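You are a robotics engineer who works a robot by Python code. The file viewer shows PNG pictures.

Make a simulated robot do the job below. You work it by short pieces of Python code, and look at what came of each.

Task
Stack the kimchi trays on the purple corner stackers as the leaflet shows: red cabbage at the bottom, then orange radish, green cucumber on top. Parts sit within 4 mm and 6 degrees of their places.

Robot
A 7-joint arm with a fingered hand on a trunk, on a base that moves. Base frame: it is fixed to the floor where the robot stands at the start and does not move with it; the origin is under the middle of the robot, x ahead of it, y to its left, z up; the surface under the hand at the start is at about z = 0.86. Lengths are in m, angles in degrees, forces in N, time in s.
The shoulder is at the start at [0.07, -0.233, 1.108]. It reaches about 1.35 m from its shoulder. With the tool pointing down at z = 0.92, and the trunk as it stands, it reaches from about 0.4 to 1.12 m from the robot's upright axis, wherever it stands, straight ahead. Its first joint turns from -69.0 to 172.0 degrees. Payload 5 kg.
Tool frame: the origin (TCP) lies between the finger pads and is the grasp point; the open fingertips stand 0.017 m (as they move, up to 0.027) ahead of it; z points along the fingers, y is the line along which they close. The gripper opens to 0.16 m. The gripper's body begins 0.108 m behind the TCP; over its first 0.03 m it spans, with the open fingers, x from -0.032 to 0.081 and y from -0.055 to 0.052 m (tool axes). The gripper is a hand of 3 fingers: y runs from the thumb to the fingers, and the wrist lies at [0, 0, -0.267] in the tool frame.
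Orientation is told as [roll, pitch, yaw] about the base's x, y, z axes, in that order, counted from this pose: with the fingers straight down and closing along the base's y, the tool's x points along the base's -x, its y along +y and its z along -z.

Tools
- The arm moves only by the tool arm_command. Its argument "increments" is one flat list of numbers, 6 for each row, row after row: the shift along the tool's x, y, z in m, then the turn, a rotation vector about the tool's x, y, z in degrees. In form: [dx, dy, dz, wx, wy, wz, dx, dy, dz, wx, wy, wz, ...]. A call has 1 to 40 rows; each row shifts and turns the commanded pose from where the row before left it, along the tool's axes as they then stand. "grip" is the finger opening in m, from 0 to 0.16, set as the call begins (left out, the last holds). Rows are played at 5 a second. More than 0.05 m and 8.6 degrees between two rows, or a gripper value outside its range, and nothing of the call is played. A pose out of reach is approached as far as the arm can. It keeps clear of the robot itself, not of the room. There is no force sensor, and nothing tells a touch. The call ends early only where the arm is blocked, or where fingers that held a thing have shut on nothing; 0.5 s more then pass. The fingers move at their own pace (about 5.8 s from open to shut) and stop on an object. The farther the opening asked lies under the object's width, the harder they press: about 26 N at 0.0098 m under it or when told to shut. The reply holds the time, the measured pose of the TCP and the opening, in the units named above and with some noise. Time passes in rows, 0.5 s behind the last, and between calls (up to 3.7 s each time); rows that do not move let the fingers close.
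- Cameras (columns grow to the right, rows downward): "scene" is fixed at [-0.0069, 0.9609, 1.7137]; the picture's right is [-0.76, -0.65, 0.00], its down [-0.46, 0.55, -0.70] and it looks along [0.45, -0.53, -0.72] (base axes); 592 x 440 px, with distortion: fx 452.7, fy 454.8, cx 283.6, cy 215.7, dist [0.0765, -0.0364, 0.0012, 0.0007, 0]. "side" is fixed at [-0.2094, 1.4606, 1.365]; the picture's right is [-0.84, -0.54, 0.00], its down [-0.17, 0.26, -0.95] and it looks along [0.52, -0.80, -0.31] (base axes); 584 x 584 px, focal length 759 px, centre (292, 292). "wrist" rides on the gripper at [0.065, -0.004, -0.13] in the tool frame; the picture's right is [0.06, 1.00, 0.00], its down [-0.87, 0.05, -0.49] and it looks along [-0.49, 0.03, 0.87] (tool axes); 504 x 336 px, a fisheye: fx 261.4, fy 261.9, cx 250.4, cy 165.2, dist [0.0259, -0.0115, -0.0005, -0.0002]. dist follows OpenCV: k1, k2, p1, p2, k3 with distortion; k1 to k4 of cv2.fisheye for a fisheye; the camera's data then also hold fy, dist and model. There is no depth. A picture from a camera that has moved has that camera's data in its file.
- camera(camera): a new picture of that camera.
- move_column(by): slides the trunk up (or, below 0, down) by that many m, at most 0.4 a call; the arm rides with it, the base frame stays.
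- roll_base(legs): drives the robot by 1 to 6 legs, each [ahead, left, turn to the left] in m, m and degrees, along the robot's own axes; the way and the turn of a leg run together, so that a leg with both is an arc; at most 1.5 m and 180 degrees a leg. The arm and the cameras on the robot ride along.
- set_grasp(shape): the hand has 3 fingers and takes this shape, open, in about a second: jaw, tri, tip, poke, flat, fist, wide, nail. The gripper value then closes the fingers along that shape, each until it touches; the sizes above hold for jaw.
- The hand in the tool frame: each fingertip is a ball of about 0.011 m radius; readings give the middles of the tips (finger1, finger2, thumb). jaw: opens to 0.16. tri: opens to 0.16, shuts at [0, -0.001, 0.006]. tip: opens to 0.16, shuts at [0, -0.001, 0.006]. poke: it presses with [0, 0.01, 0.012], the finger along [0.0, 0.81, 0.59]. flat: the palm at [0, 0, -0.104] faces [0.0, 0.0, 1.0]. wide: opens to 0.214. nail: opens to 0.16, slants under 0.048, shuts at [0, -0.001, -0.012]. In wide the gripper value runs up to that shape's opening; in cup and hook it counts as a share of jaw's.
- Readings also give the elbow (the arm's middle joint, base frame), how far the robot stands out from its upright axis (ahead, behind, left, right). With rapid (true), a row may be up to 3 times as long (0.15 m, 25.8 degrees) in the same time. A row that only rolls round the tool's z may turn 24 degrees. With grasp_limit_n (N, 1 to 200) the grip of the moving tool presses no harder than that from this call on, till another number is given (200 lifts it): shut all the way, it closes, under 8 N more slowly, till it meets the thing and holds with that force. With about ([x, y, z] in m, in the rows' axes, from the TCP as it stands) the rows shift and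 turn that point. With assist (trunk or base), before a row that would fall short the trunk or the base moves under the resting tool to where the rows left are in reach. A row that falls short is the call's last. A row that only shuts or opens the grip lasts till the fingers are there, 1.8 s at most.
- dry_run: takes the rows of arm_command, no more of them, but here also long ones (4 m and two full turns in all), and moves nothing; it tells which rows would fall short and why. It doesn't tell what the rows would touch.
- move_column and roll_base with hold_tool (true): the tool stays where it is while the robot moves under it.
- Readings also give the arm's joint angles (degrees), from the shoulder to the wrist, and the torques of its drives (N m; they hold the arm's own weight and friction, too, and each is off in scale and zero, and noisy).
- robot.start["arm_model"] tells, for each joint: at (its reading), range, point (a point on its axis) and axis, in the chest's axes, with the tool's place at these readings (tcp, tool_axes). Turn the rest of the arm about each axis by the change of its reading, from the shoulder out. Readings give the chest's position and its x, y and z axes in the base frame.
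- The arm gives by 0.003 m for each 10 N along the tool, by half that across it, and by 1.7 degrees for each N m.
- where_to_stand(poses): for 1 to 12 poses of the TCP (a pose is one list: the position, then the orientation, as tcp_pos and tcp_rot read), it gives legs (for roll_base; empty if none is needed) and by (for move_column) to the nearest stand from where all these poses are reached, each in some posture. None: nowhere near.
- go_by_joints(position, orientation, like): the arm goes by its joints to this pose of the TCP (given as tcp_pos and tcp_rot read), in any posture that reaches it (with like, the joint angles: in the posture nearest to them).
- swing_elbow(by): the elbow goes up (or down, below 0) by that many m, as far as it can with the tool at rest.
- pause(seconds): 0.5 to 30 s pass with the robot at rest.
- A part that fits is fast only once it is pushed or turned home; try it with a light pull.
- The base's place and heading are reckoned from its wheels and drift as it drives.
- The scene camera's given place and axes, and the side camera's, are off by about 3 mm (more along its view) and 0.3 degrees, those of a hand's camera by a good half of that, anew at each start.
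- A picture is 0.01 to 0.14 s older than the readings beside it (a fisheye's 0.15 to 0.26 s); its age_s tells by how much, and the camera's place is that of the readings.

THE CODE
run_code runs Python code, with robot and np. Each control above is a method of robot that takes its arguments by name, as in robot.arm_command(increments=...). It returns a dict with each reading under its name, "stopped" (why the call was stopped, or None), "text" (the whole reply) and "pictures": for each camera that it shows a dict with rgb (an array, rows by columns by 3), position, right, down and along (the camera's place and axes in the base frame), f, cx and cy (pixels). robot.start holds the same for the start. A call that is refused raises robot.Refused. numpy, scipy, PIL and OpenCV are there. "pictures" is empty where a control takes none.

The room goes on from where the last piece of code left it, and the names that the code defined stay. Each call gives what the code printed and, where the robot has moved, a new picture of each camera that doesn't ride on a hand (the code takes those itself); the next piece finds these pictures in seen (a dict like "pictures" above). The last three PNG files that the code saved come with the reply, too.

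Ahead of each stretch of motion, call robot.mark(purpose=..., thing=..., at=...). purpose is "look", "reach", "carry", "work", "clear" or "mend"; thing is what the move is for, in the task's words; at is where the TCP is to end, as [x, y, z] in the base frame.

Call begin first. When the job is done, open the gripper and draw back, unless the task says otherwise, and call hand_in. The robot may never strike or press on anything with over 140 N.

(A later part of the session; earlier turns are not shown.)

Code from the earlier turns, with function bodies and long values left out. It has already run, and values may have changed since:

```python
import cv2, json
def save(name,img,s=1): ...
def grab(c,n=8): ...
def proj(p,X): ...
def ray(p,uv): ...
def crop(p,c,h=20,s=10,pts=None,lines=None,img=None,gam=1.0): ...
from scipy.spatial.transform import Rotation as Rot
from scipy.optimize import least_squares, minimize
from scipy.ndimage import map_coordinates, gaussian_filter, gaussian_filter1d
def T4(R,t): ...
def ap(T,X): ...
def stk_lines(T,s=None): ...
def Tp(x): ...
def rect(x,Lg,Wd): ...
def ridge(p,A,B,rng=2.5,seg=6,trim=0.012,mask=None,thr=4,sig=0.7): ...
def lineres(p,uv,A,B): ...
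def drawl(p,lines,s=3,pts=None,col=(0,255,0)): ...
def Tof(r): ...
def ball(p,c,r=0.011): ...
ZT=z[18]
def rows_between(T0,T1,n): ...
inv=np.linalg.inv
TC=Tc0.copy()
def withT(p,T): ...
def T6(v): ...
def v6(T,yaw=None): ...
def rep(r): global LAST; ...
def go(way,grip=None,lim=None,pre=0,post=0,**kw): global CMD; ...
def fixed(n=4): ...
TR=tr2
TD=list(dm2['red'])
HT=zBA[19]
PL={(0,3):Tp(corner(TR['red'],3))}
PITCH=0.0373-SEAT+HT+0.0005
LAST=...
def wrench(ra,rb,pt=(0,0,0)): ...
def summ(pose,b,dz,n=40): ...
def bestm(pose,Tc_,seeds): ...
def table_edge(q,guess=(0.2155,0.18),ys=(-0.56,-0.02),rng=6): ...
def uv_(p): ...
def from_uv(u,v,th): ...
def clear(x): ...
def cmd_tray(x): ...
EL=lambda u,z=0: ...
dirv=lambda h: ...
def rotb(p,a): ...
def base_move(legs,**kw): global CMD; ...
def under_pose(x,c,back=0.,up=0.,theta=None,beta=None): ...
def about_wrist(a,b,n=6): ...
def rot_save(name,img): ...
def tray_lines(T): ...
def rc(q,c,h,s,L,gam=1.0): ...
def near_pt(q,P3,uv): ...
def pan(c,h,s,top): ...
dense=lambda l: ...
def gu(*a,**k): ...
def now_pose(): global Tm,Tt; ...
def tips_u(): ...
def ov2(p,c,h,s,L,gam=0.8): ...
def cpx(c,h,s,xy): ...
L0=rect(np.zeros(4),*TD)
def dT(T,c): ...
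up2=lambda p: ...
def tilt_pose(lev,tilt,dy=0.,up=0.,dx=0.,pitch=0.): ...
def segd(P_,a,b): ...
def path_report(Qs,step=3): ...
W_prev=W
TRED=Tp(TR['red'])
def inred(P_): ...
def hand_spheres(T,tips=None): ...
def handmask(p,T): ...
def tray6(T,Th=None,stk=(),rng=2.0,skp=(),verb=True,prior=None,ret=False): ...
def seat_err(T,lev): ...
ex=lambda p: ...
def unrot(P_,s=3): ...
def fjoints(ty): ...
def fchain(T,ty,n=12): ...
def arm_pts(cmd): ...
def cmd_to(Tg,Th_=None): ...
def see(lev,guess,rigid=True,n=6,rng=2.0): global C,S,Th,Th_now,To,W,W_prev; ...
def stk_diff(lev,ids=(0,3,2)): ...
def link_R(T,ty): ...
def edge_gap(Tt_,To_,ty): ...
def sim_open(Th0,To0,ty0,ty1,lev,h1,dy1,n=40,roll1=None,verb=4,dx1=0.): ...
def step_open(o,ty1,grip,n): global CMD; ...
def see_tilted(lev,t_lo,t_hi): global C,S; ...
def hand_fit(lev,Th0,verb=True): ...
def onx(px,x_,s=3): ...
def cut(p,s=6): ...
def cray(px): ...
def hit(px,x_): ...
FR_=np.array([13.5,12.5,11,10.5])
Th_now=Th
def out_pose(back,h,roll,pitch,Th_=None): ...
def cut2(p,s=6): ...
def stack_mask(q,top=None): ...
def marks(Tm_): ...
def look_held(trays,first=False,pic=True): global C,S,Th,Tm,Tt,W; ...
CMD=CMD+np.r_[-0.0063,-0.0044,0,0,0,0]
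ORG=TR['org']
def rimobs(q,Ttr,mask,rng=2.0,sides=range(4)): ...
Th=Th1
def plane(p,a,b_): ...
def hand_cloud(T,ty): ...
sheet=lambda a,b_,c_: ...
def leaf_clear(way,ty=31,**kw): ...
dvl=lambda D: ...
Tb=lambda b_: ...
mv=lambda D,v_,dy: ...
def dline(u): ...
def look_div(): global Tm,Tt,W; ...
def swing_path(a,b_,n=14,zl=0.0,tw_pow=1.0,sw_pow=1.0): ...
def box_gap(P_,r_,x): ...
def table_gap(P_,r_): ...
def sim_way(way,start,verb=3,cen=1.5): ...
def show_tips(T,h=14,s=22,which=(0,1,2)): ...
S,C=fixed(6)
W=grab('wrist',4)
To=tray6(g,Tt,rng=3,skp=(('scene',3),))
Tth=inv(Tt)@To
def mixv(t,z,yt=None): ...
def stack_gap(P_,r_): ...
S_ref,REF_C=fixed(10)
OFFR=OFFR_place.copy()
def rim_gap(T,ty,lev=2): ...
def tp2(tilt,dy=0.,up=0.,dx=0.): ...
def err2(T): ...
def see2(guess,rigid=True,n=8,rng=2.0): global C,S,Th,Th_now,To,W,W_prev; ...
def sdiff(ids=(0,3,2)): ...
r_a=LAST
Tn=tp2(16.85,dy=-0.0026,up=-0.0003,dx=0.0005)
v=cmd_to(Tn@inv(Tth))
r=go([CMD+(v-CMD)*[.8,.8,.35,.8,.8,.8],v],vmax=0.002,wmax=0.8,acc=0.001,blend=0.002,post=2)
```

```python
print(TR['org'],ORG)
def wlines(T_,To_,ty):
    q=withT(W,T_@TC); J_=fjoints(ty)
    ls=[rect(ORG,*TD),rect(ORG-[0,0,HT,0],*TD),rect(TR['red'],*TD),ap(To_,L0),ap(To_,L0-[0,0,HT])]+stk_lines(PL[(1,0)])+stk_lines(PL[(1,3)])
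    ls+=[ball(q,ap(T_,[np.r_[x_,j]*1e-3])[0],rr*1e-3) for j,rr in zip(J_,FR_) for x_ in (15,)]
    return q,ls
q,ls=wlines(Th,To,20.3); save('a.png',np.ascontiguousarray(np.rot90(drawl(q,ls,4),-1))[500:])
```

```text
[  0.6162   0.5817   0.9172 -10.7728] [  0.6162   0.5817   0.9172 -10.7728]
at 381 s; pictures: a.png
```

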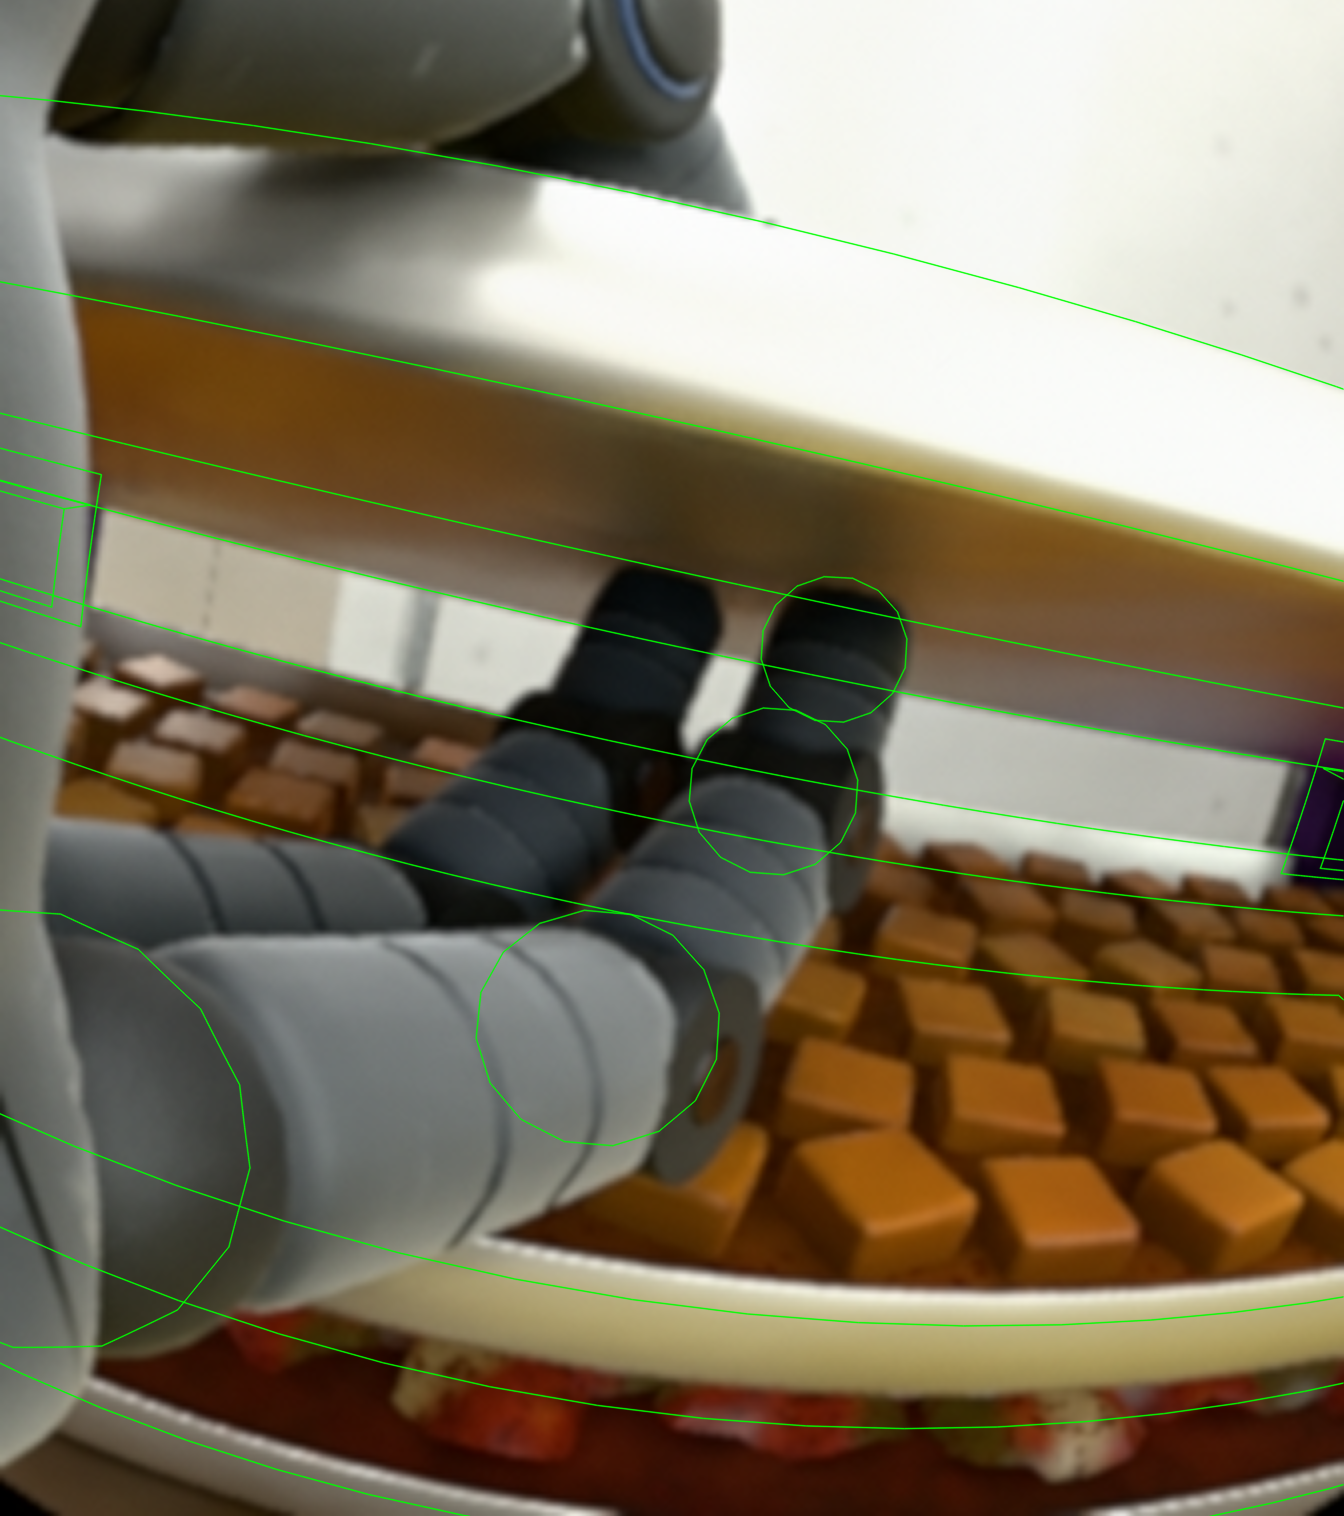

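```python
def edgepts(p,A,B,rng=2.5,seg=8,mask=None,thr=6,sig=0.8,trim=0.03):
    I=p['rgb'].astype(np.float32); A=np.array(A);B=np.array(B); d=(B-A)/np.linalg.norm(B-A); Q=np.linspace(A+d*trim,B-d*trim,3000); uv=proj(p,Q); Hh,Ww=I.shape[:2]
    ok=(uv[:,0]>5)&(uv[:,0]<Ww-6)&(uv[:,1]>5)&(uv[:,1]<Hh-6)&((Q-p['position'])@p['along']>0)
    if ok.sum()<10: return np.zeros((0,2))
    uv=uv[ok]; s=np.r_[0,np.cumsum(np.linalg.norm(np.diff(uv,axis=0),axis=1))]; out=[]; offs=np.arange(-rng-3,rng+3.01,0.1)
    for s0 in np.arange(0,s[-1]-seg,seg):
        ss=np.linspace(s0,s0+seg,2*seg+1); q=np.stack([np.interp(ss,s,uv[:,0]),np.interp(ss,s,uv[:,1])],1)
        if mask is not None and not mask[np.round(q[:,1]).astype(int),np.round(q[:,0]).astype(int)].all(): continue
        t=q[-1]-q[0]; t/=np.linalg.norm(t); n=np.array([-t[1],t[0]]); G_=q[:,None]+offs[None,:,None]*n
        pr=np.stack([map_coordinates(I[...,c],[G_[...,1],G_[...,0]],order=1,mode='nearest').mean(0) for c in range(3)])
        c=np.sqrt((gaussian_filter1d(pr,sig*10,order=1,axis=1)**2).mean(0))[30:-30]*10; i=c.argmax()
        if 0<i<len(c)-1 and c[i]>thr: out.append(q[seg]+n*offs[30+i])
    return np.array(out).reshape(-1,2)
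def hand_fit2(T0,To_,r0=10):
    ty=np.mean([t[1] for t in LAST['fingertips'][:2]])*1e3; lo_=rect(ORG,*TD); lr=rect(TR['red'],*TD); lg=ap(To_,L0); lgb=ap(To_,L0*[1,0.985,1]-[0,0,HT]); v0=v6(T0,137); c=np.zeros(6)
    mk=np.ones(W['rgb'].shape[:2],np.uint8); q=withT(W,T0@TC); P_,r_=fchain(T0,ty)
    for c_,rr in zip(P_,r_): uv=proj(q,[c_])[0]; cv2.circle(mk,(int(uv[0]),int(uv[1])),int(262*(rr+5)*1e-3/np.linalg.norm(c_-q['position'])),0,-1)
    mk[305:]=0; mk=mk>0; mg=mk.copy(); mg[215:]=False; mg[:150]=False
    for k in range(4):
        q=withT(W,T6(v0+c)@TC); g=r0 if k==0 else 2
        ob=[('org R',lo_[1],lo_[2],ridge(q,lo_[1],lo_[2],rng=g,mask=mk,sig=1.2,thr=2),.5),('red R',lr[1],lr[2],ridge(q,lr[1],lr[2],rng=g,mask=mk,sig=1.0,thr=3),.5),
            ('org L',lo_[3],lo_[4],edgepts(q,lo_[3],lo_[4],rng=min(g,4),mask=mk,thr=4),.6),('grn Lb',lgb[3],lgb[4],edgepts(q,lgb[3],lgb[4],rng=min(g,4),mask=mk),.7),('grn R',lg[1],lg[2],edgepts(q,lg[1],lg[2],rng=min(g,5) if k else 5,mask=mg,thr=12),1.5)]
        f=lambda c:np.r_[np.concatenate([lineres(withT(W,T6(v0+c)@TC),u,A,B)/w for n,A,B,u,w in ob]),c/[3e-3,3e-3,3e-3,.4,.4,.3]]
        c=least_squares(f,c,loss='soft_l1',x_scale=[1e-3]*3+[.3]*3).x
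    T_=T6(v0+c); q=withT(W,T_@TC)
    print('hand fit',np.round(np.r_[TRED[:3,:3].T@c[:3]*1e3,c[3:]],2),'h',round((T_[2,3]-ZT-PITCH)*1e3,1),np.round(v0+c,4),[(n,len(u),round(float(np.median(lineres(q,u,A,B))),2)) for n,A,B,u,w in ob if len(u)])
    print('   minus reading',np.round((v0+c-v6(Tof(LAST),137))*[1e3,1e3,1e3,1,1,1],2)); return T_
Th2=hand_fit2(Th,To)
print('tips under tray bottom',(ap(inv(To)@Th2,np.array(LAST['fingertips']))+[0,0,HT])*1e3)
q,ls=wlines(Th2,To,20.3); save('a.png',np.ascontiguousarray(np.rot90(drawl(q,ls,4),-1))[500:])
```

```text
hand fit [ 0.17 -4.09 -0.55 -0.51 -0.31 -0.11] h 95.2 [  0.5893   0.5557   0.9927 -93.6217   8.9191 138.1965] [('org R', 33, -0.0), ('red R', 24, -0.02), ('org L', 22, -0.19), ('grn Lb', 23, 0.1), ('grn R', 8, -0.16)]
   minus reading [12.67  4.08 -9.83 -0.02  0.02  0.6 ]
tips under tray bottom [[ -3.8266 -34.7826  -9.4135]
 [-29.3185 -17.8354  -8.1796]
 [-22.5755 -35.3641  19.0148]]
at 381 s; pictures: a.png
```

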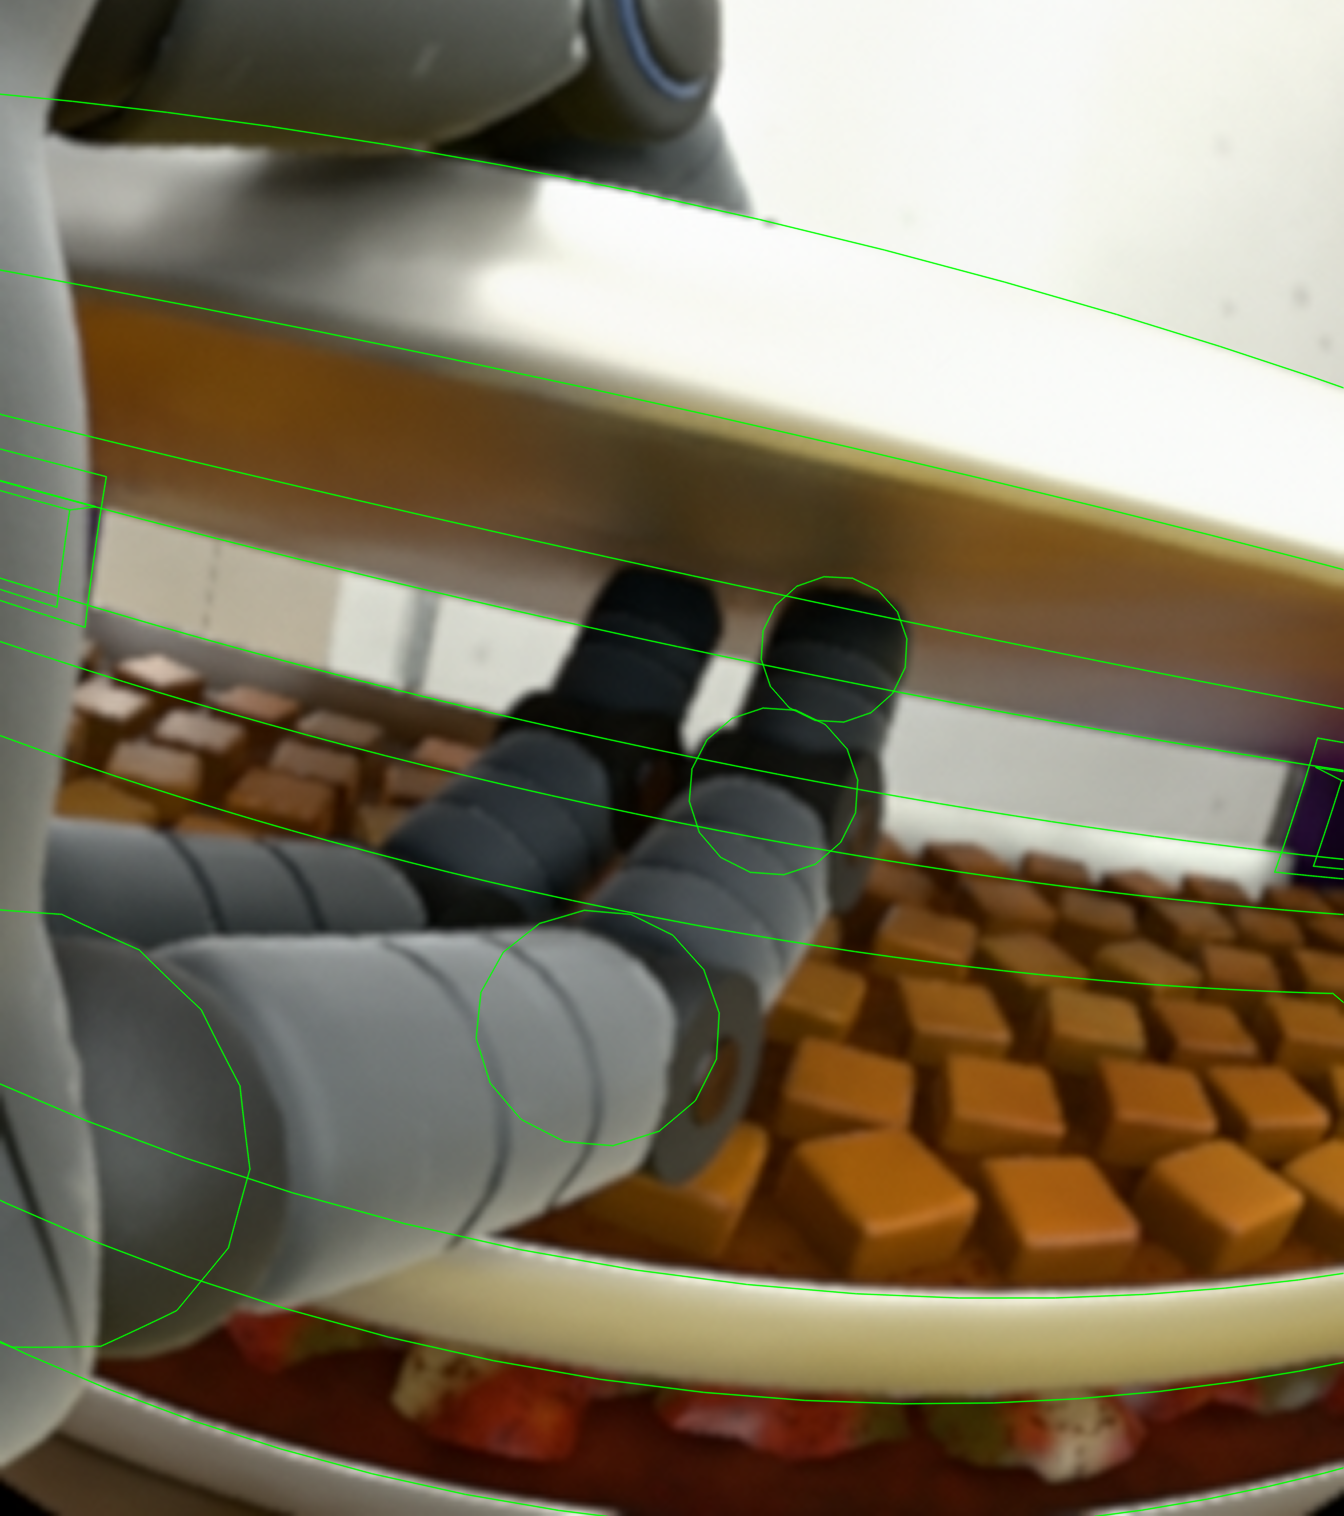

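```python
Th=Th2; Th_now=Th; OFFR=v6(Th,137)-v6(Tof(LAST),137); Tth=inv(Th)@To
qT=withT(W,TC)
def on_x(uv,x):
    d=np.array(ray(qT,uv)).reshape(-1,3)[-1]; o=qT['position']; return (o+d*(x*1e-3-o[0])/d[0])[1:]*1e3
OBS={20.3:((394.1,156.9),(331.8,119.4),5.4),30.7:((410.3,162.0),(349,123.3),5.9),37.3:((418.3,164.3),(360,124.7),5.9),105.6:((460.7,178.8),(433.7,145.7),-3.3)}
for xk,xd in ((26,25),(27,26),(28,27)):
    print(xk,xd)
    for ty,(k_,d_,tz) in OBS.items():
        K_=on_x(k_,xk); D_=on_x(d_,xd); print('  ',ty,np.round(K_,1),np.round(D_,1),'L2 %.1f L3 %.1f'%(np.linalg.norm(K_-D_),np.linalg.norm(D_-[ty,tz])),'L1 %.1f'%np.linalg.norm(K_-[35,-112]))
t=np.linspace(0,2*np.pi,25); K_=on_x((394.1,156.6),27); D_=on_x((331.6,118.4),26)
ls=[np.c_[np.full(25,x_),c_[0]+r_*np.cos(t),c_[1]+r_*np.sin(t)]*1e-3 for x_,c_,r_ in ((27,K_,12),(26,D_,11))]
save('a.png',crop(qT,(370,155),70,8,lines=ls,gam=0.6))
```

```text
26 25
   20.3 [ 57.9 -46.6] [42.6 -3.6] L2 45.7 L3 24.0 L1 69.3
   30.7 [ 64.3 -50.1] [51.4 -7.2] L2 44.8 L3 24.5 L1 68.5
   37.3 [ 67.7 -51.7] [57.8 -7.6] L2 45.2 L3 24.6 L1 68.6
   105.6 [ 85.5 -61.8] [ 96.1 -26.5] L2 36.9 L3 25.1 L1 71.2
27 26
   20.3 [ 56.4 -48.7] [41.5 -6.6] L2 44.6 L3 24.4 L1 66.8
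   30.7 [ 62.7 -52.2] [ 50.1 -10.2] L2 43.8 L3 25.2 L1 65.9
   37.3 [ 65.9 -53.7] [ 56.4 -10.6] L2 44.1 L3 25.2 L1 66.0
   105.6 [ 83.3 -63.6] [ 93.8 -29.1] L2 36.0 L3 28.4 L1 68.4
28 27
   20.3 [ 54.9 -50.8] [40.4 -9.7] L2 43.6 L3 25.1 L1 64.4
   30.7 [ 61.  -54.2] [ 48.7 -13.2] L2 42.8 L3 26.3 L1 63.4
   37.3 [ 64.2 -55.6] [ 54.9 -13.6] L2 43.1 L3 26.2 L1 63.5
   105.6 [ 81.1 -65.3] [ 91.4 -31.6] L2 35.2 L3 31.7 L1 65.6
at 381 s; pictures: a.png
```

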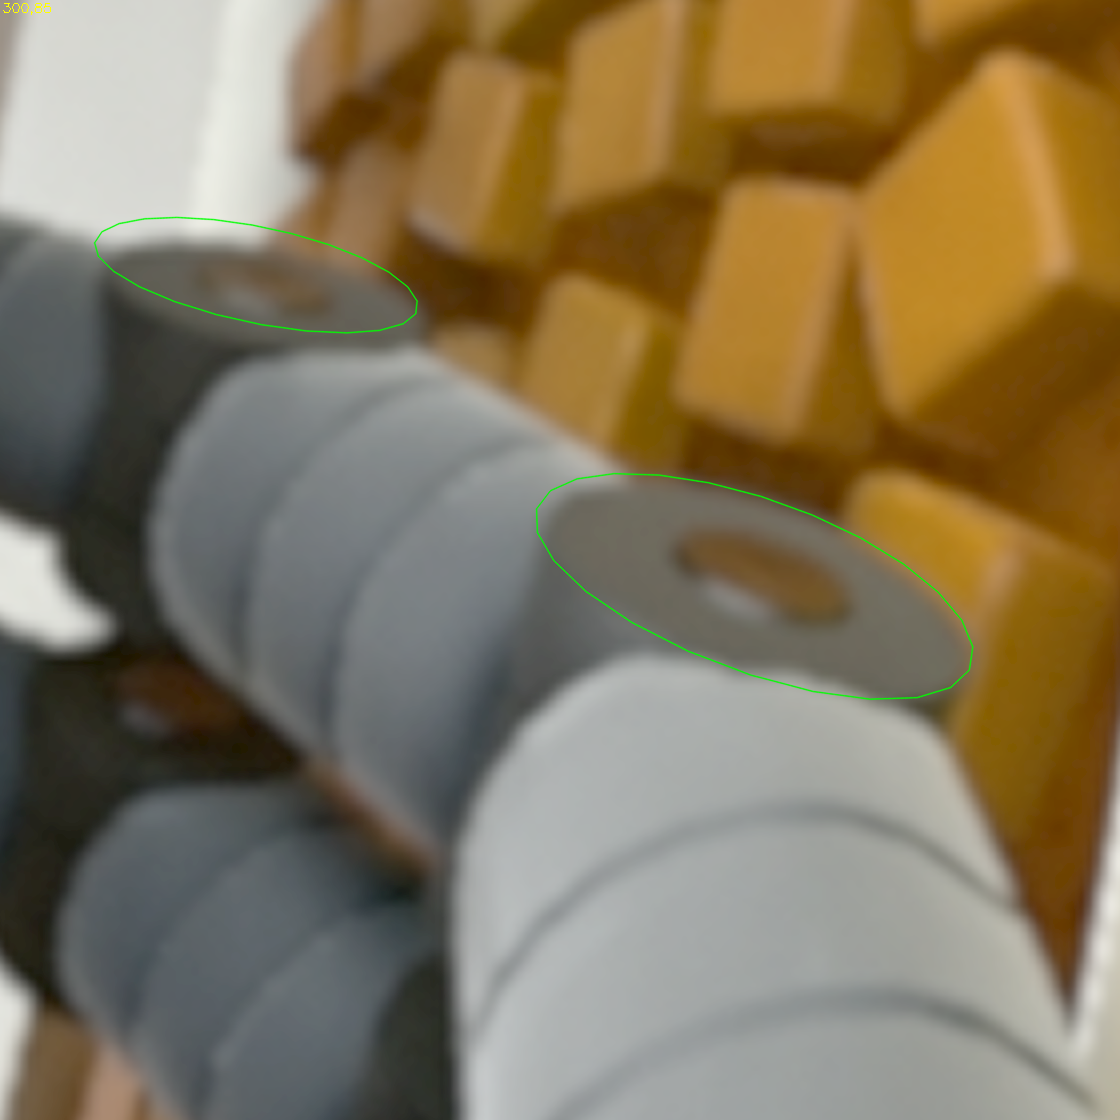

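```python
FK_=np.array([[55.5,-50],[64.5,-55],[75,-60],[77,-60.5]]); FD_=np.array([[41,-9.],[55,-12],[76,-17],[88,-19]]); FR_=np.array([13.5,12,11,10.5])
print(np.round(rim_gap(Th,20.3),1),edge_gap(Th,To,20.3))
for ty1,h1,ro in ((50,0.1065,-93.6),(50,0.1075,-95),(65,0.114,-95)):
    print(ty1,h1,ro); o=sim_open(Th,To,20,ty1,2,h1+PITCH,0.0002,roll1=ro,dx1=0.0005,verb=5)
```

```text
[10.7 23. ] 22.31982522357803
50 0.1065 -93.6
ty 23.8 tilt 15.5 tool d(red) [-0.7 -0.7  1.4] roll -93.6 pitch 8.3 low 22.3 edgegap 21.2
ty 27.5 tilt 14.3 tool d(red) [-1.2 -1.3  2.8] roll -93.6 pitch 7.6 low 21.5 edgegap 20.9
ty 31.2 tilt 13.2 tool d(red) [-1.8 -2.   4.2] roll -93.6 pitch 7.0 low 20.9 edgegap 20.5
ty 35.0 tilt 12.0 tool d(red) [-2.2 -2.7  5.6] roll -93.6 pitch 6.4 low 20.4 edgegap 19.9
ty 38.8 tilt 10.9 tool d(red) [-2.6 -3.4  7.1] roll -93.6 pitch 5.7 low 20.0 edgegap 19.1
ty 42.5 tilt 9.8 tool d(red) [-3.  -4.1  8.5] roll -93.6 pitch 5.1 low 19.8 edgegap 18.3
ty 46.2 tilt 8.6 tool d(red) [-3.2 -4.8  9.9] roll -93.6 pitch 4.5 low 19.7 edgegap 14.8
ty 50.0 tilt 7.5 tool d(red) [-3.5 -5.5 11.3] roll -93.6 pitch 3.9 low 19.8 edgegap 11.0
50 0.1075 -95
ty 23.8 tilt 15.5 tool d(red) [-0.7 -0.7  1.5] roll -93.8 pitch 8.3 low 22.3 edgegap 21.2
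ty 27.5 tilt 14.5 tool d(red) [-1.3 -1.4  3.1] roll -94.0 pitch 7.7 low 21.5 edgegap 21.0
ty 31.2 tilt 13.4 tool d(red) [-1.9 -2.1  4.6] roll -94.1 pitch 7.1 low 20.8 edgegap 20.6
ty 35.0 tilt 12.3 tool d(red) [-2.4 -2.8  6.1] roll -94.3 pitch 6.5 low 20.3 edgegap 20.1
ty 38.8 tilt 11.3 tool d(red) [-2.9 -3.6  7.7] roll -94.5 pitch 5.9 low 19.8 edgegap 19.4
ty 42.5 tilt 10.2 tool d(red) [-3.4 -4.4  9.2] roll -94.7 pitch 5.4 low 19.6 edgegap 18.6
ty 46.2 tilt 9.2 tool d(red) [-3.8 -5.2 10.8] roll -94.8 pitch 4.8 low 19.4 edgegap 17.3
ty 50.0 tilt 8.1 tool d(red) [-4.2 -6.  12.3] roll -95.0 pitch 4.2 low 19.5 edgegap 13.7
65 0.114 -95
ty 25.6 tilt 15.0 tool d(red) [-1.  -1.1  2.3] roll -93.8 pitch 8.0 low 22.0 edgegap 21.1
ty 31.2 tilt 13.4 tool d(red) [-1.8 -2.2  4.7] roll -94.0 pitch 7.1 low 21.0 edgegap 20.6
ty 36.9 tilt 11.8 tool d(red) [-2.6 -3.4  7. ] roll -94.1 pitch 6.3 low 20.4 edgegap 19.7
ty 42.5 tilt 10.3 tool d(red) [-3.2 -4.6  9.4] roll -94.3 pitch 5.4 low 20.1 edgegap 18.6
ty 48.1 tilt 8.7 tool d(red) [-3.8 -5.8 11.7] roll -94.5 pitch 4.6 low 20.0 edgegap 14.9
ty 53.8 tilt 7.2 tool d(red) [-4.2 -7.2 14.1] roll -94.7 pitch 3.7 low 20.3 edgegap 9.6
ty 59.4 tilt 5.6 tool d(red) [-4.6 -8.6 16.4] roll -94.8 pitch 2.9 low 20.9 edgegap 4.6
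ty 65.0 tilt 4.1 tool d(red) [ -5.  -10.1  18.8] roll -95.0 pitch 2.1 low 21.9 edgegap -0.1
at 381 s; pictures: none, as the robot has not moved
```

```python
def step_open2(o,ty1,grip,n,pre=0,post=2):
    global CMD
    ts=np.array([a[0] for a in o]); V_=np.array([a[1] for a in o]); Qs=[CMD.copy()]
    for t in np.linspace(ts[0],ty1,n+1)[1:]: Qs.append(cmd_to(T6(np.array([np.interp(t,ts,V_[:,j]) for j in range(6)]))))
    rows=np.array([np.zeros(6)]*pre+[rows_between(T6(a),T6(b_),1)[0] for a,b_ in zip(Qs[:-1],Qs[1:])]+[np.zeros(6)]*post)
    print('move',np.round((Qs[-1]-CMD)*[1e3,1e3,1e3,1,1,1],1))
    r=robot.arm_command(increments=rows.ravel().tolist(),grip=grip); CMD=Qs[-1]; rep(r); return r
def look_tilt(lo,hi):
    global S,C,Th,Th_now,ty
    S,C=fixed(2); best=[]
    for t in np.arange(lo,hi,0.4):
        l=ap(tp2(t,dy=-0.001,dx=0.001),L0); best.append((sum(len(ridge(p,l[i],l[i+1],rng=1.2,thr=12)) for p in (S,C) for i in (0,1,2)),t))
    m_=max(best)[0]; t=np.mean([x[1] for x in best if x[0]>=m_-1]); print('tilt guess',m_,t)
    see2(tp2(t,dy=-0.001,dx=0.001),rigid=False); sdiff(); Th=hand_fit2(Th,To,r0=6); Th_now=Th
    ty=np.mean([t[1] for t in LAST['fingertips'][:2]])*1e3
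    print('tips under tray',np.round((ap(inv(To)@Th,np.array(LAST['fingertips']))+[0,0,HT])*1e3,1).tolist(),'rim gap, low',np.round(rim_gap(Th,ty),1),'edge gap %.1f'%edge_gap(Th,To,ty))
    q,ls=wlines(Th,To,ty); J_=fjoints(LAST['fingertips'][0][1]*1e3); tt=np.linspace(0,2*np.pi,17)
    ls=ls[:5]+[ap(Th,np.c_[np.full(17,x_),c_[0]+r_*np.cos(tt),c_[1]+r_*np.sin(tt)]*1e-3) for x_,c_,r_ in ((27.5,J_[1],12),(26.5,J_[2],11))]
    q=dict(q); q['rgb']=(255*(q['rgb']/255.)**0.65).astype(np.uint8)
    save('c.png',drawl(q,ls,4)[:,700:])
S_set,C_set=S,C; r_a=LAST
o=sim_open(Th,To,20,40,2,0.1055+PITCH,-0.0012,roll1=-94,dx1=0.0003,verb=10)
robot.mark(purpose='carry',thing='green cucumber tray',at=cmd_to(T6(o[-1][1]))[:3].tolist())
r=step_open2(o,40,0.046,7,pre=1); print(wrench(r_a,r))
look_tilt(8,15)
```

```text
ty 25.0 tilt 15.4 tool d(red) [-1.  -0.9  2.6] roll -93.7 pitch 8.2 low 22.6 edgegap 21.2
ty 30.0 tilt 14.2 tool d(red) [-1.9 -1.8  5.1] roll -93.8 pitch 7.5 low 22.3 edgegap 20.8
ty 35.0 tilt 13.1 tool d(red) [-2.7 -2.8  7.7] roll -93.9 pitch 6.9 low 22.1 edgegap 20.2
ty 40.0 tilt 11.9 tool d(red) [-3.5 -3.8 10.3] roll -94.0 pitch 6.2 low 22.3 edgegap 19.3
move [-4.2 -3.1 10.3 -0.4 -2.7  0. ]
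t 384.2 stop None tcp [  0.5722   0.5486   1.0127 -93.5      6.4    137.5   ] err mm/deg [ 3.23 -0.81 -0.24  0.57 -0.15 -0.34] gap 0.0512
  q [40.5, 11.5, -85.1, 84.6, 10.8, 8.0, -143.7] tq [47.27, -12.6, 18.63, 20.4, 4.52, 3.32, -0.32] elbow [0.0402, -0.0152, 1.099] trunk [-0.911, 0.029]
  tips [[0.0153, 0.0392, 0.0059], [-0.0155, 0.0389, 0.0059], [-0.0005, -0.0353, 0.0047]]
(array([5.1, 3.4, 0.9]), array([ 0.47, -0.62,  0.28]))
tilt guess 102 12.600000000000005
change [ 1.14 -1.41 -1.16  0.12 -0.21  0.62] [('si', 0, 14, -0.37), ('si', 1, 12, 0.05), ('si', 2, 14, 0.22), ('si', 3, 29, -0.11), ('sc', 0, 11, 0.09), ('sc', 2, 14, -0.23), ('sc', 3, 26, 0.09)]
  vs orange: tilt 12.48 pitch -0.07 yaw 0.65 {'FL': [1.2, 0.1, -0.3], 'FR': [3.2, 4.6, 41.1], 'NR': [3.3, -0.6, 40.5], 'NL': [1.2, -5.2, -0.9]}
change [-1.62  1.96  1.45  0.2   0.05 -0.03] [('si', 0, 14, -0.12), ('si', 1, 12, -0.15), ('si', 2, 14, -0.06), ('si', 3, 29, -0.0), ('sc', 0, 11, 0.1), ('sc', 2, 14, 0.09)]
  vs orange: tilt 12.28 pitch -0.03 yaw 0.61 {'FL': [-0.4, 2.2, 0.8], 'FR': [1.5, 6.6, 41.6], 'NR': [1.5, 1.8, 41.3], 'NL': [-0.4, -2.6, 0.5]}
hand minus reading [12.67  4.08 -9.83 -0.02  0.02  0.6 ]
  vs orange: tilt 12.38 pitch -0.05 yaw 0.63 {'FL': [0.4, 1.2, 0.2], 'FR': [2.4, 5.6, 41.3], 'NR': [2.4, 0.6, 40.9], 'NL': [0.4, -3.9, -0.2]}
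hand fit [-0.69 -0.5   0.01 -0.24  0.14 -0.02] h 105.4 [  0.5841   0.5523   1.0029 -93.7594   6.5554 138.0762] [('org R', 31, 0.01), ('red R', 15, -0.08), ('org L', 19, -1.06), ('grn Lb', 25, 0.66)]
   minus reading [11.9   3.72 -9.82 -0.26  0.16  0.58]
tips under tray [[-6.7, -37.5, -9.1], [-32.7, -21.1, -8.8], [-30.4, -45.6, 62.8]] rim gap, low [ 7.5 22.8] edge gap 20.2
at 384 s; pictures: scene, side, a.png, b.png, c.png
```

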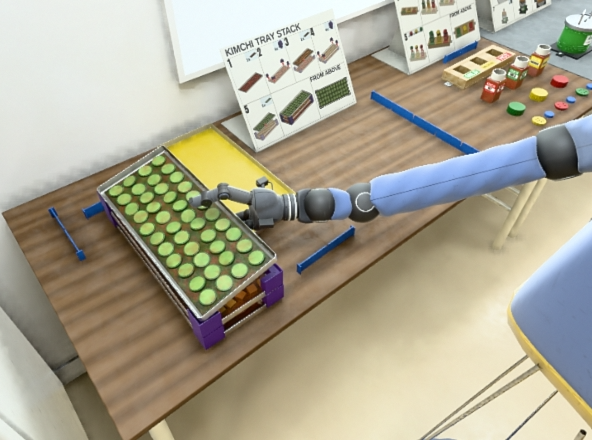

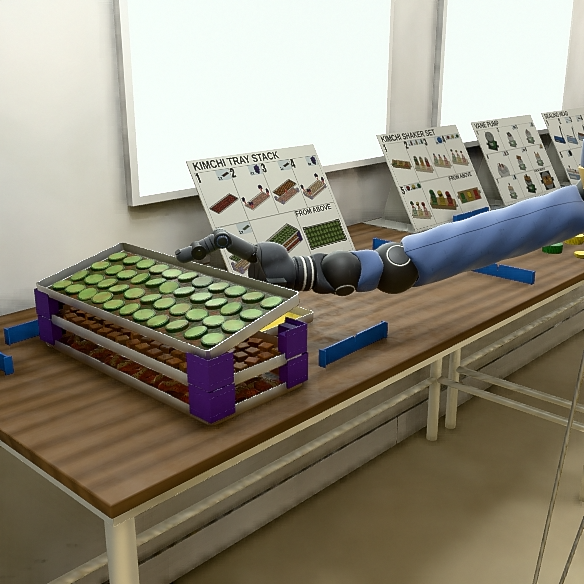

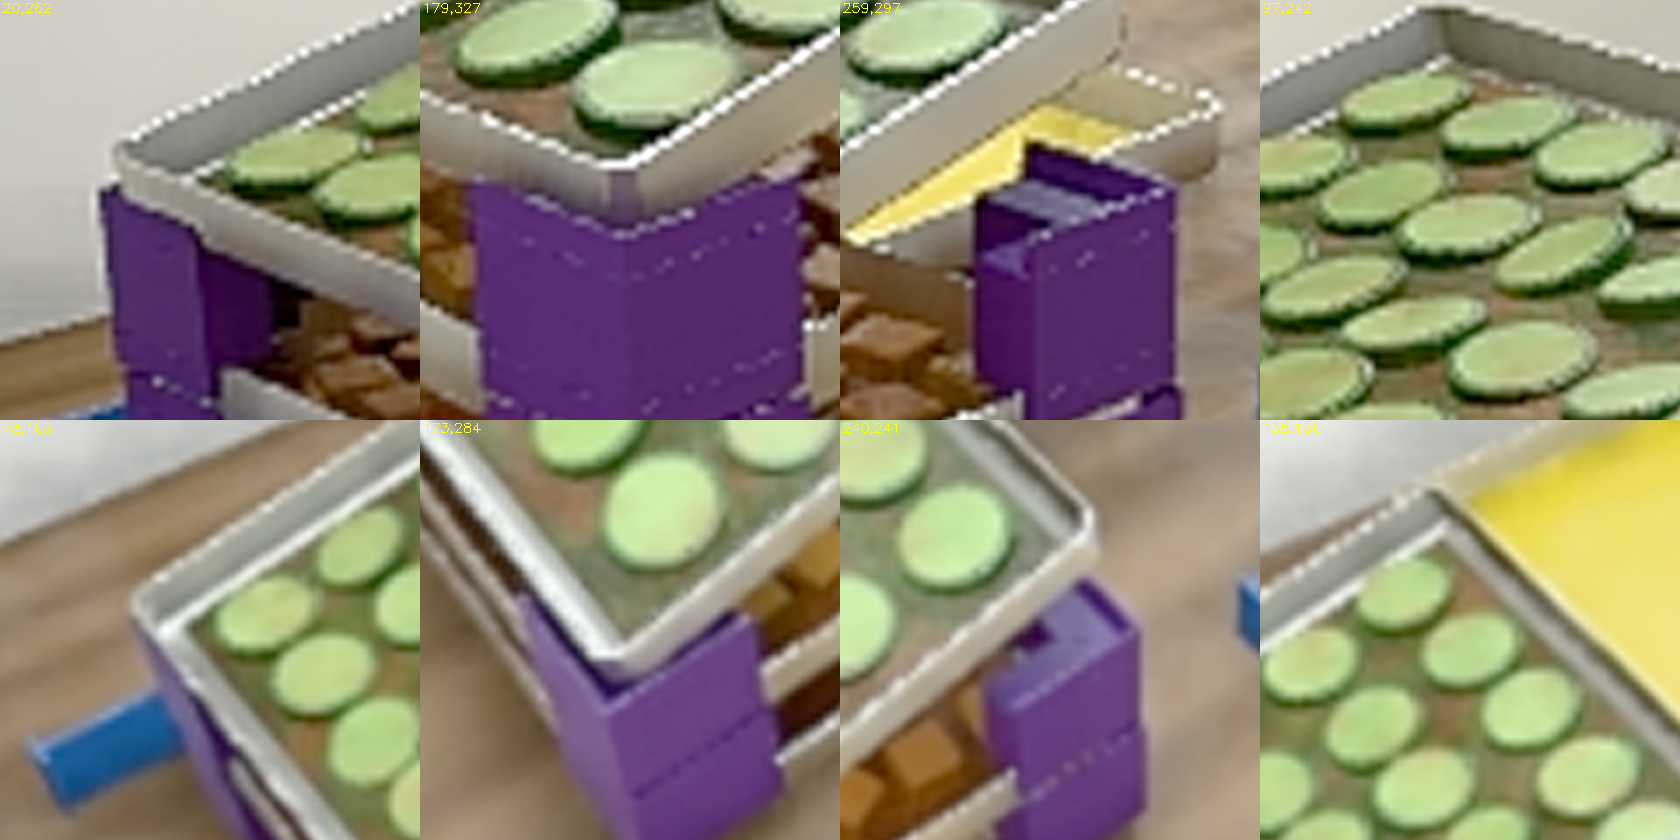

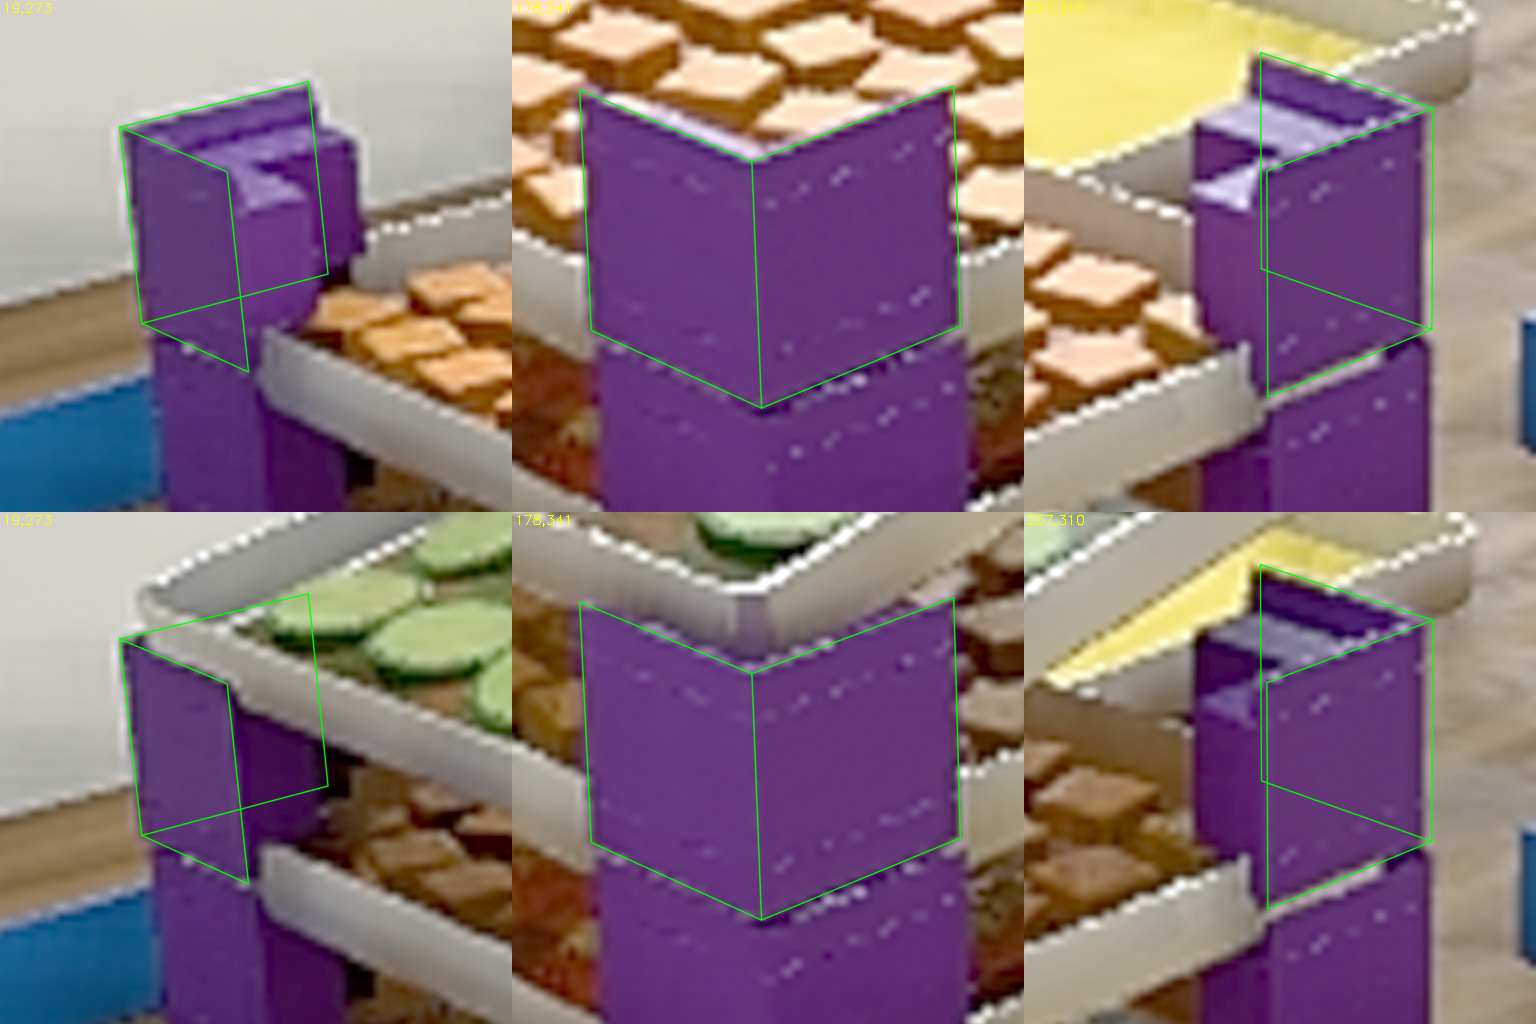

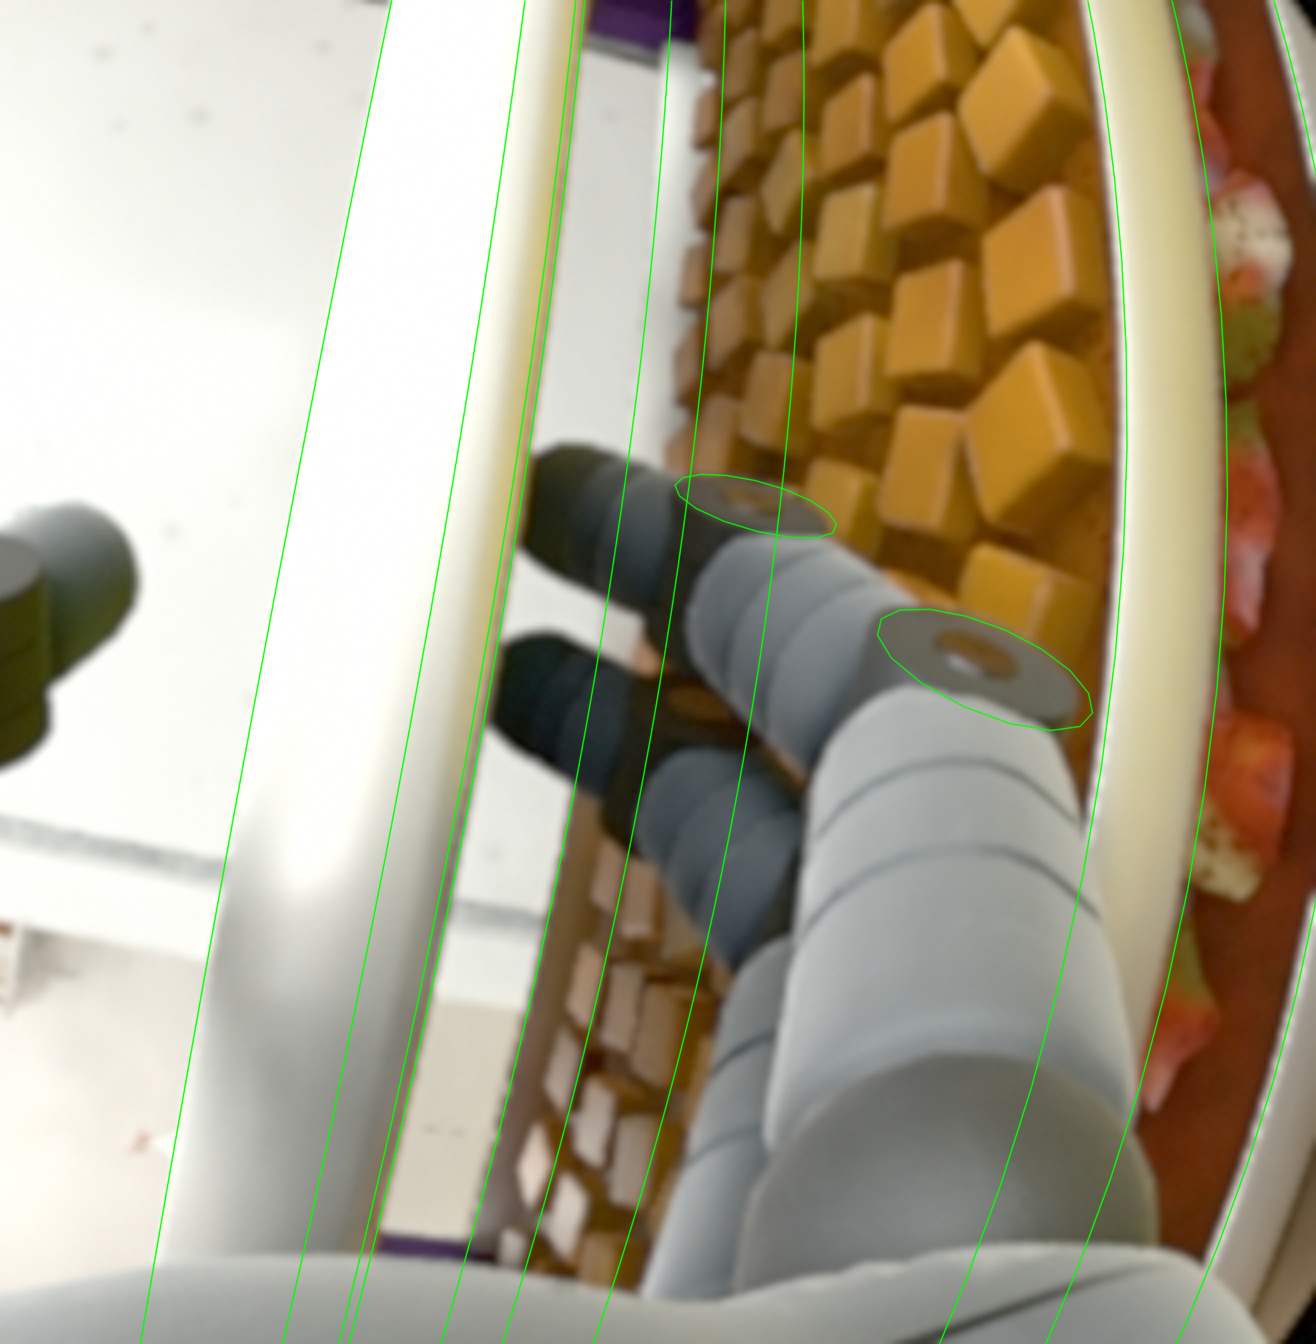

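```python
OFFR=v6(Th,137)-v6(Tof(LAST),137); r_a=LAST
o=sim_open(Th,To,ty,56,2,0.1138+PITCH,0.0013,roll1=-95.3,dx1=-0.0009,verb=10)
o=[(a_,v_+np.array([0,0,0,0,0,-0.6])*(k+1)/len(o),t_) for k,(a_,v_,t_) in enumerate(o)]
r=step_open2(o,56,0.080,6,pre=0); print(wrench(r_a,r))
look_tilt(5,11)
```

```text
ty 43.3 tilt 11.4 tool d(red) [-0.9 -0.8  2.1] roll -94.1 pitch 6.0 low 22.7 edgegap 19.2
ty 47.5 tilt 10.4 tool d(red) [-1.8 -1.6  4.2] roll -94.5 pitch 5.5 low 22.7 edgegap 18.3
ty 51.8 tilt 9.4 tool d(red) [-2.7 -2.5  6.3] roll -94.9 pitch 4.9 low 23.0 edgegap 15.3
ty 56.0 tilt 8.4 tool d(red) [-3.6 -3.5  8.4] roll -95.3 pitch 4.4 low 23.4 edgegap 12.0
move [-4.2 -2.7  8.4 -1.5 -2.2 -0.6]
t 386.3 stop None tcp [  0.5694   0.546    1.0194 -95.4      4.3    136.7   ] err mm/deg [ 4.64 -0.66 -1.89  0.21 -0.09 -0.55] gap 0.0849
  q [39.3, 11.7, -84.2, 85.3, 12.0, 8.6, -142.8] tq [44.32, -13.58, 19.29, 21.22, 4.33, 3.35, -0.32] elbow [0.0305, -0.0099, 1.0951] trunk [-0.911, 0.029]
  tips [[0.0153, 0.0557, 0.0057], [-0.015, 0.0552, 0.0064], [0.0, -0.052, 0.0053]]
(array([ 1.4, -0.8, -0.7]), array([ 0.13, -0.18,  0.34]))
tilt guess 102 7.800000000000002
change [-0.07  0.54  0.09 -0.34 -0.11  0.18] [('si', 0, 13, -0.28), ('si', 1, 14, 0.04), ('si', 2, 15, 0.22), ('si', 3, 29, -0.09), ('sc', 0, 11, 0.18), ('sc', 2, 14, -0.14), ('sc', 3, 26, 0.09)]
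  vs orange: tilt 8.14 pitch -0.09 yaw 0.19 {'FL': [0.7, 0.1, -0.2], 'FR': [1.3, 2.1, 27.0], 'NR': [1.3, 0.5, 26.3], 'NL': [0.7, -1.4, -0.9]}
change [-1.11  1.79  1.01  0.22  0.04 -0.01] [('si', 0, 13, -0.09), ('si', 1, 14, -0.25), ('si', 2, 15, -0.1), ('si', 3, 29, -0.01), ('sc', 0, 11, 0.2), ('sc', 2, 14, 0.07)]
  vs orange: tilt 7.91 pitch -0.05 yaw 0.18 {'FL': [-0.5, 2.1, 0.8], 'FR': [0.1, 3.9, 27.2], 'NR': [0.1, 2.5, 26.8], 'NL': [-0.5, 0.7, 0.4]}
hand minus reading [11.9   3.72 -9.82 -0.26  0.16  0.58]
  vs orange: tilt 8.03 pitch -0.07 yaw 0.19 {'FL': [0.1, 1.1, 0.3], 'FR': [0.7, 3.0, 27.1], 'NR': [0.7, 1.5, 26.5], 'NL': [0.1, -0.4, -0.2]}
hand fit [ 0.17 -2.64  7.9  -0.02  9.67 -7.2 ] h 120.0 [  0.581    0.5471   1.0175 -95.6744  14.1225 130.0728] [('org R', 29, -0.01), ('red R', 8, 0.22), ('org L', 2, 2.35), ('grn Lb', 8, -0.36)]
   minus reading [11.58  1.09 -1.92 -0.27  9.82 -6.63]
tips under tray [[0.3, -51.7, 0.9], [-22.2, -31.7, -3.1], [-38.3, -48.5, 102.6]] rim gap, low [13.1 29.1] edge gap 5.7
at 386 s; pictures: scene, side, a.png, b.png, c.png
```

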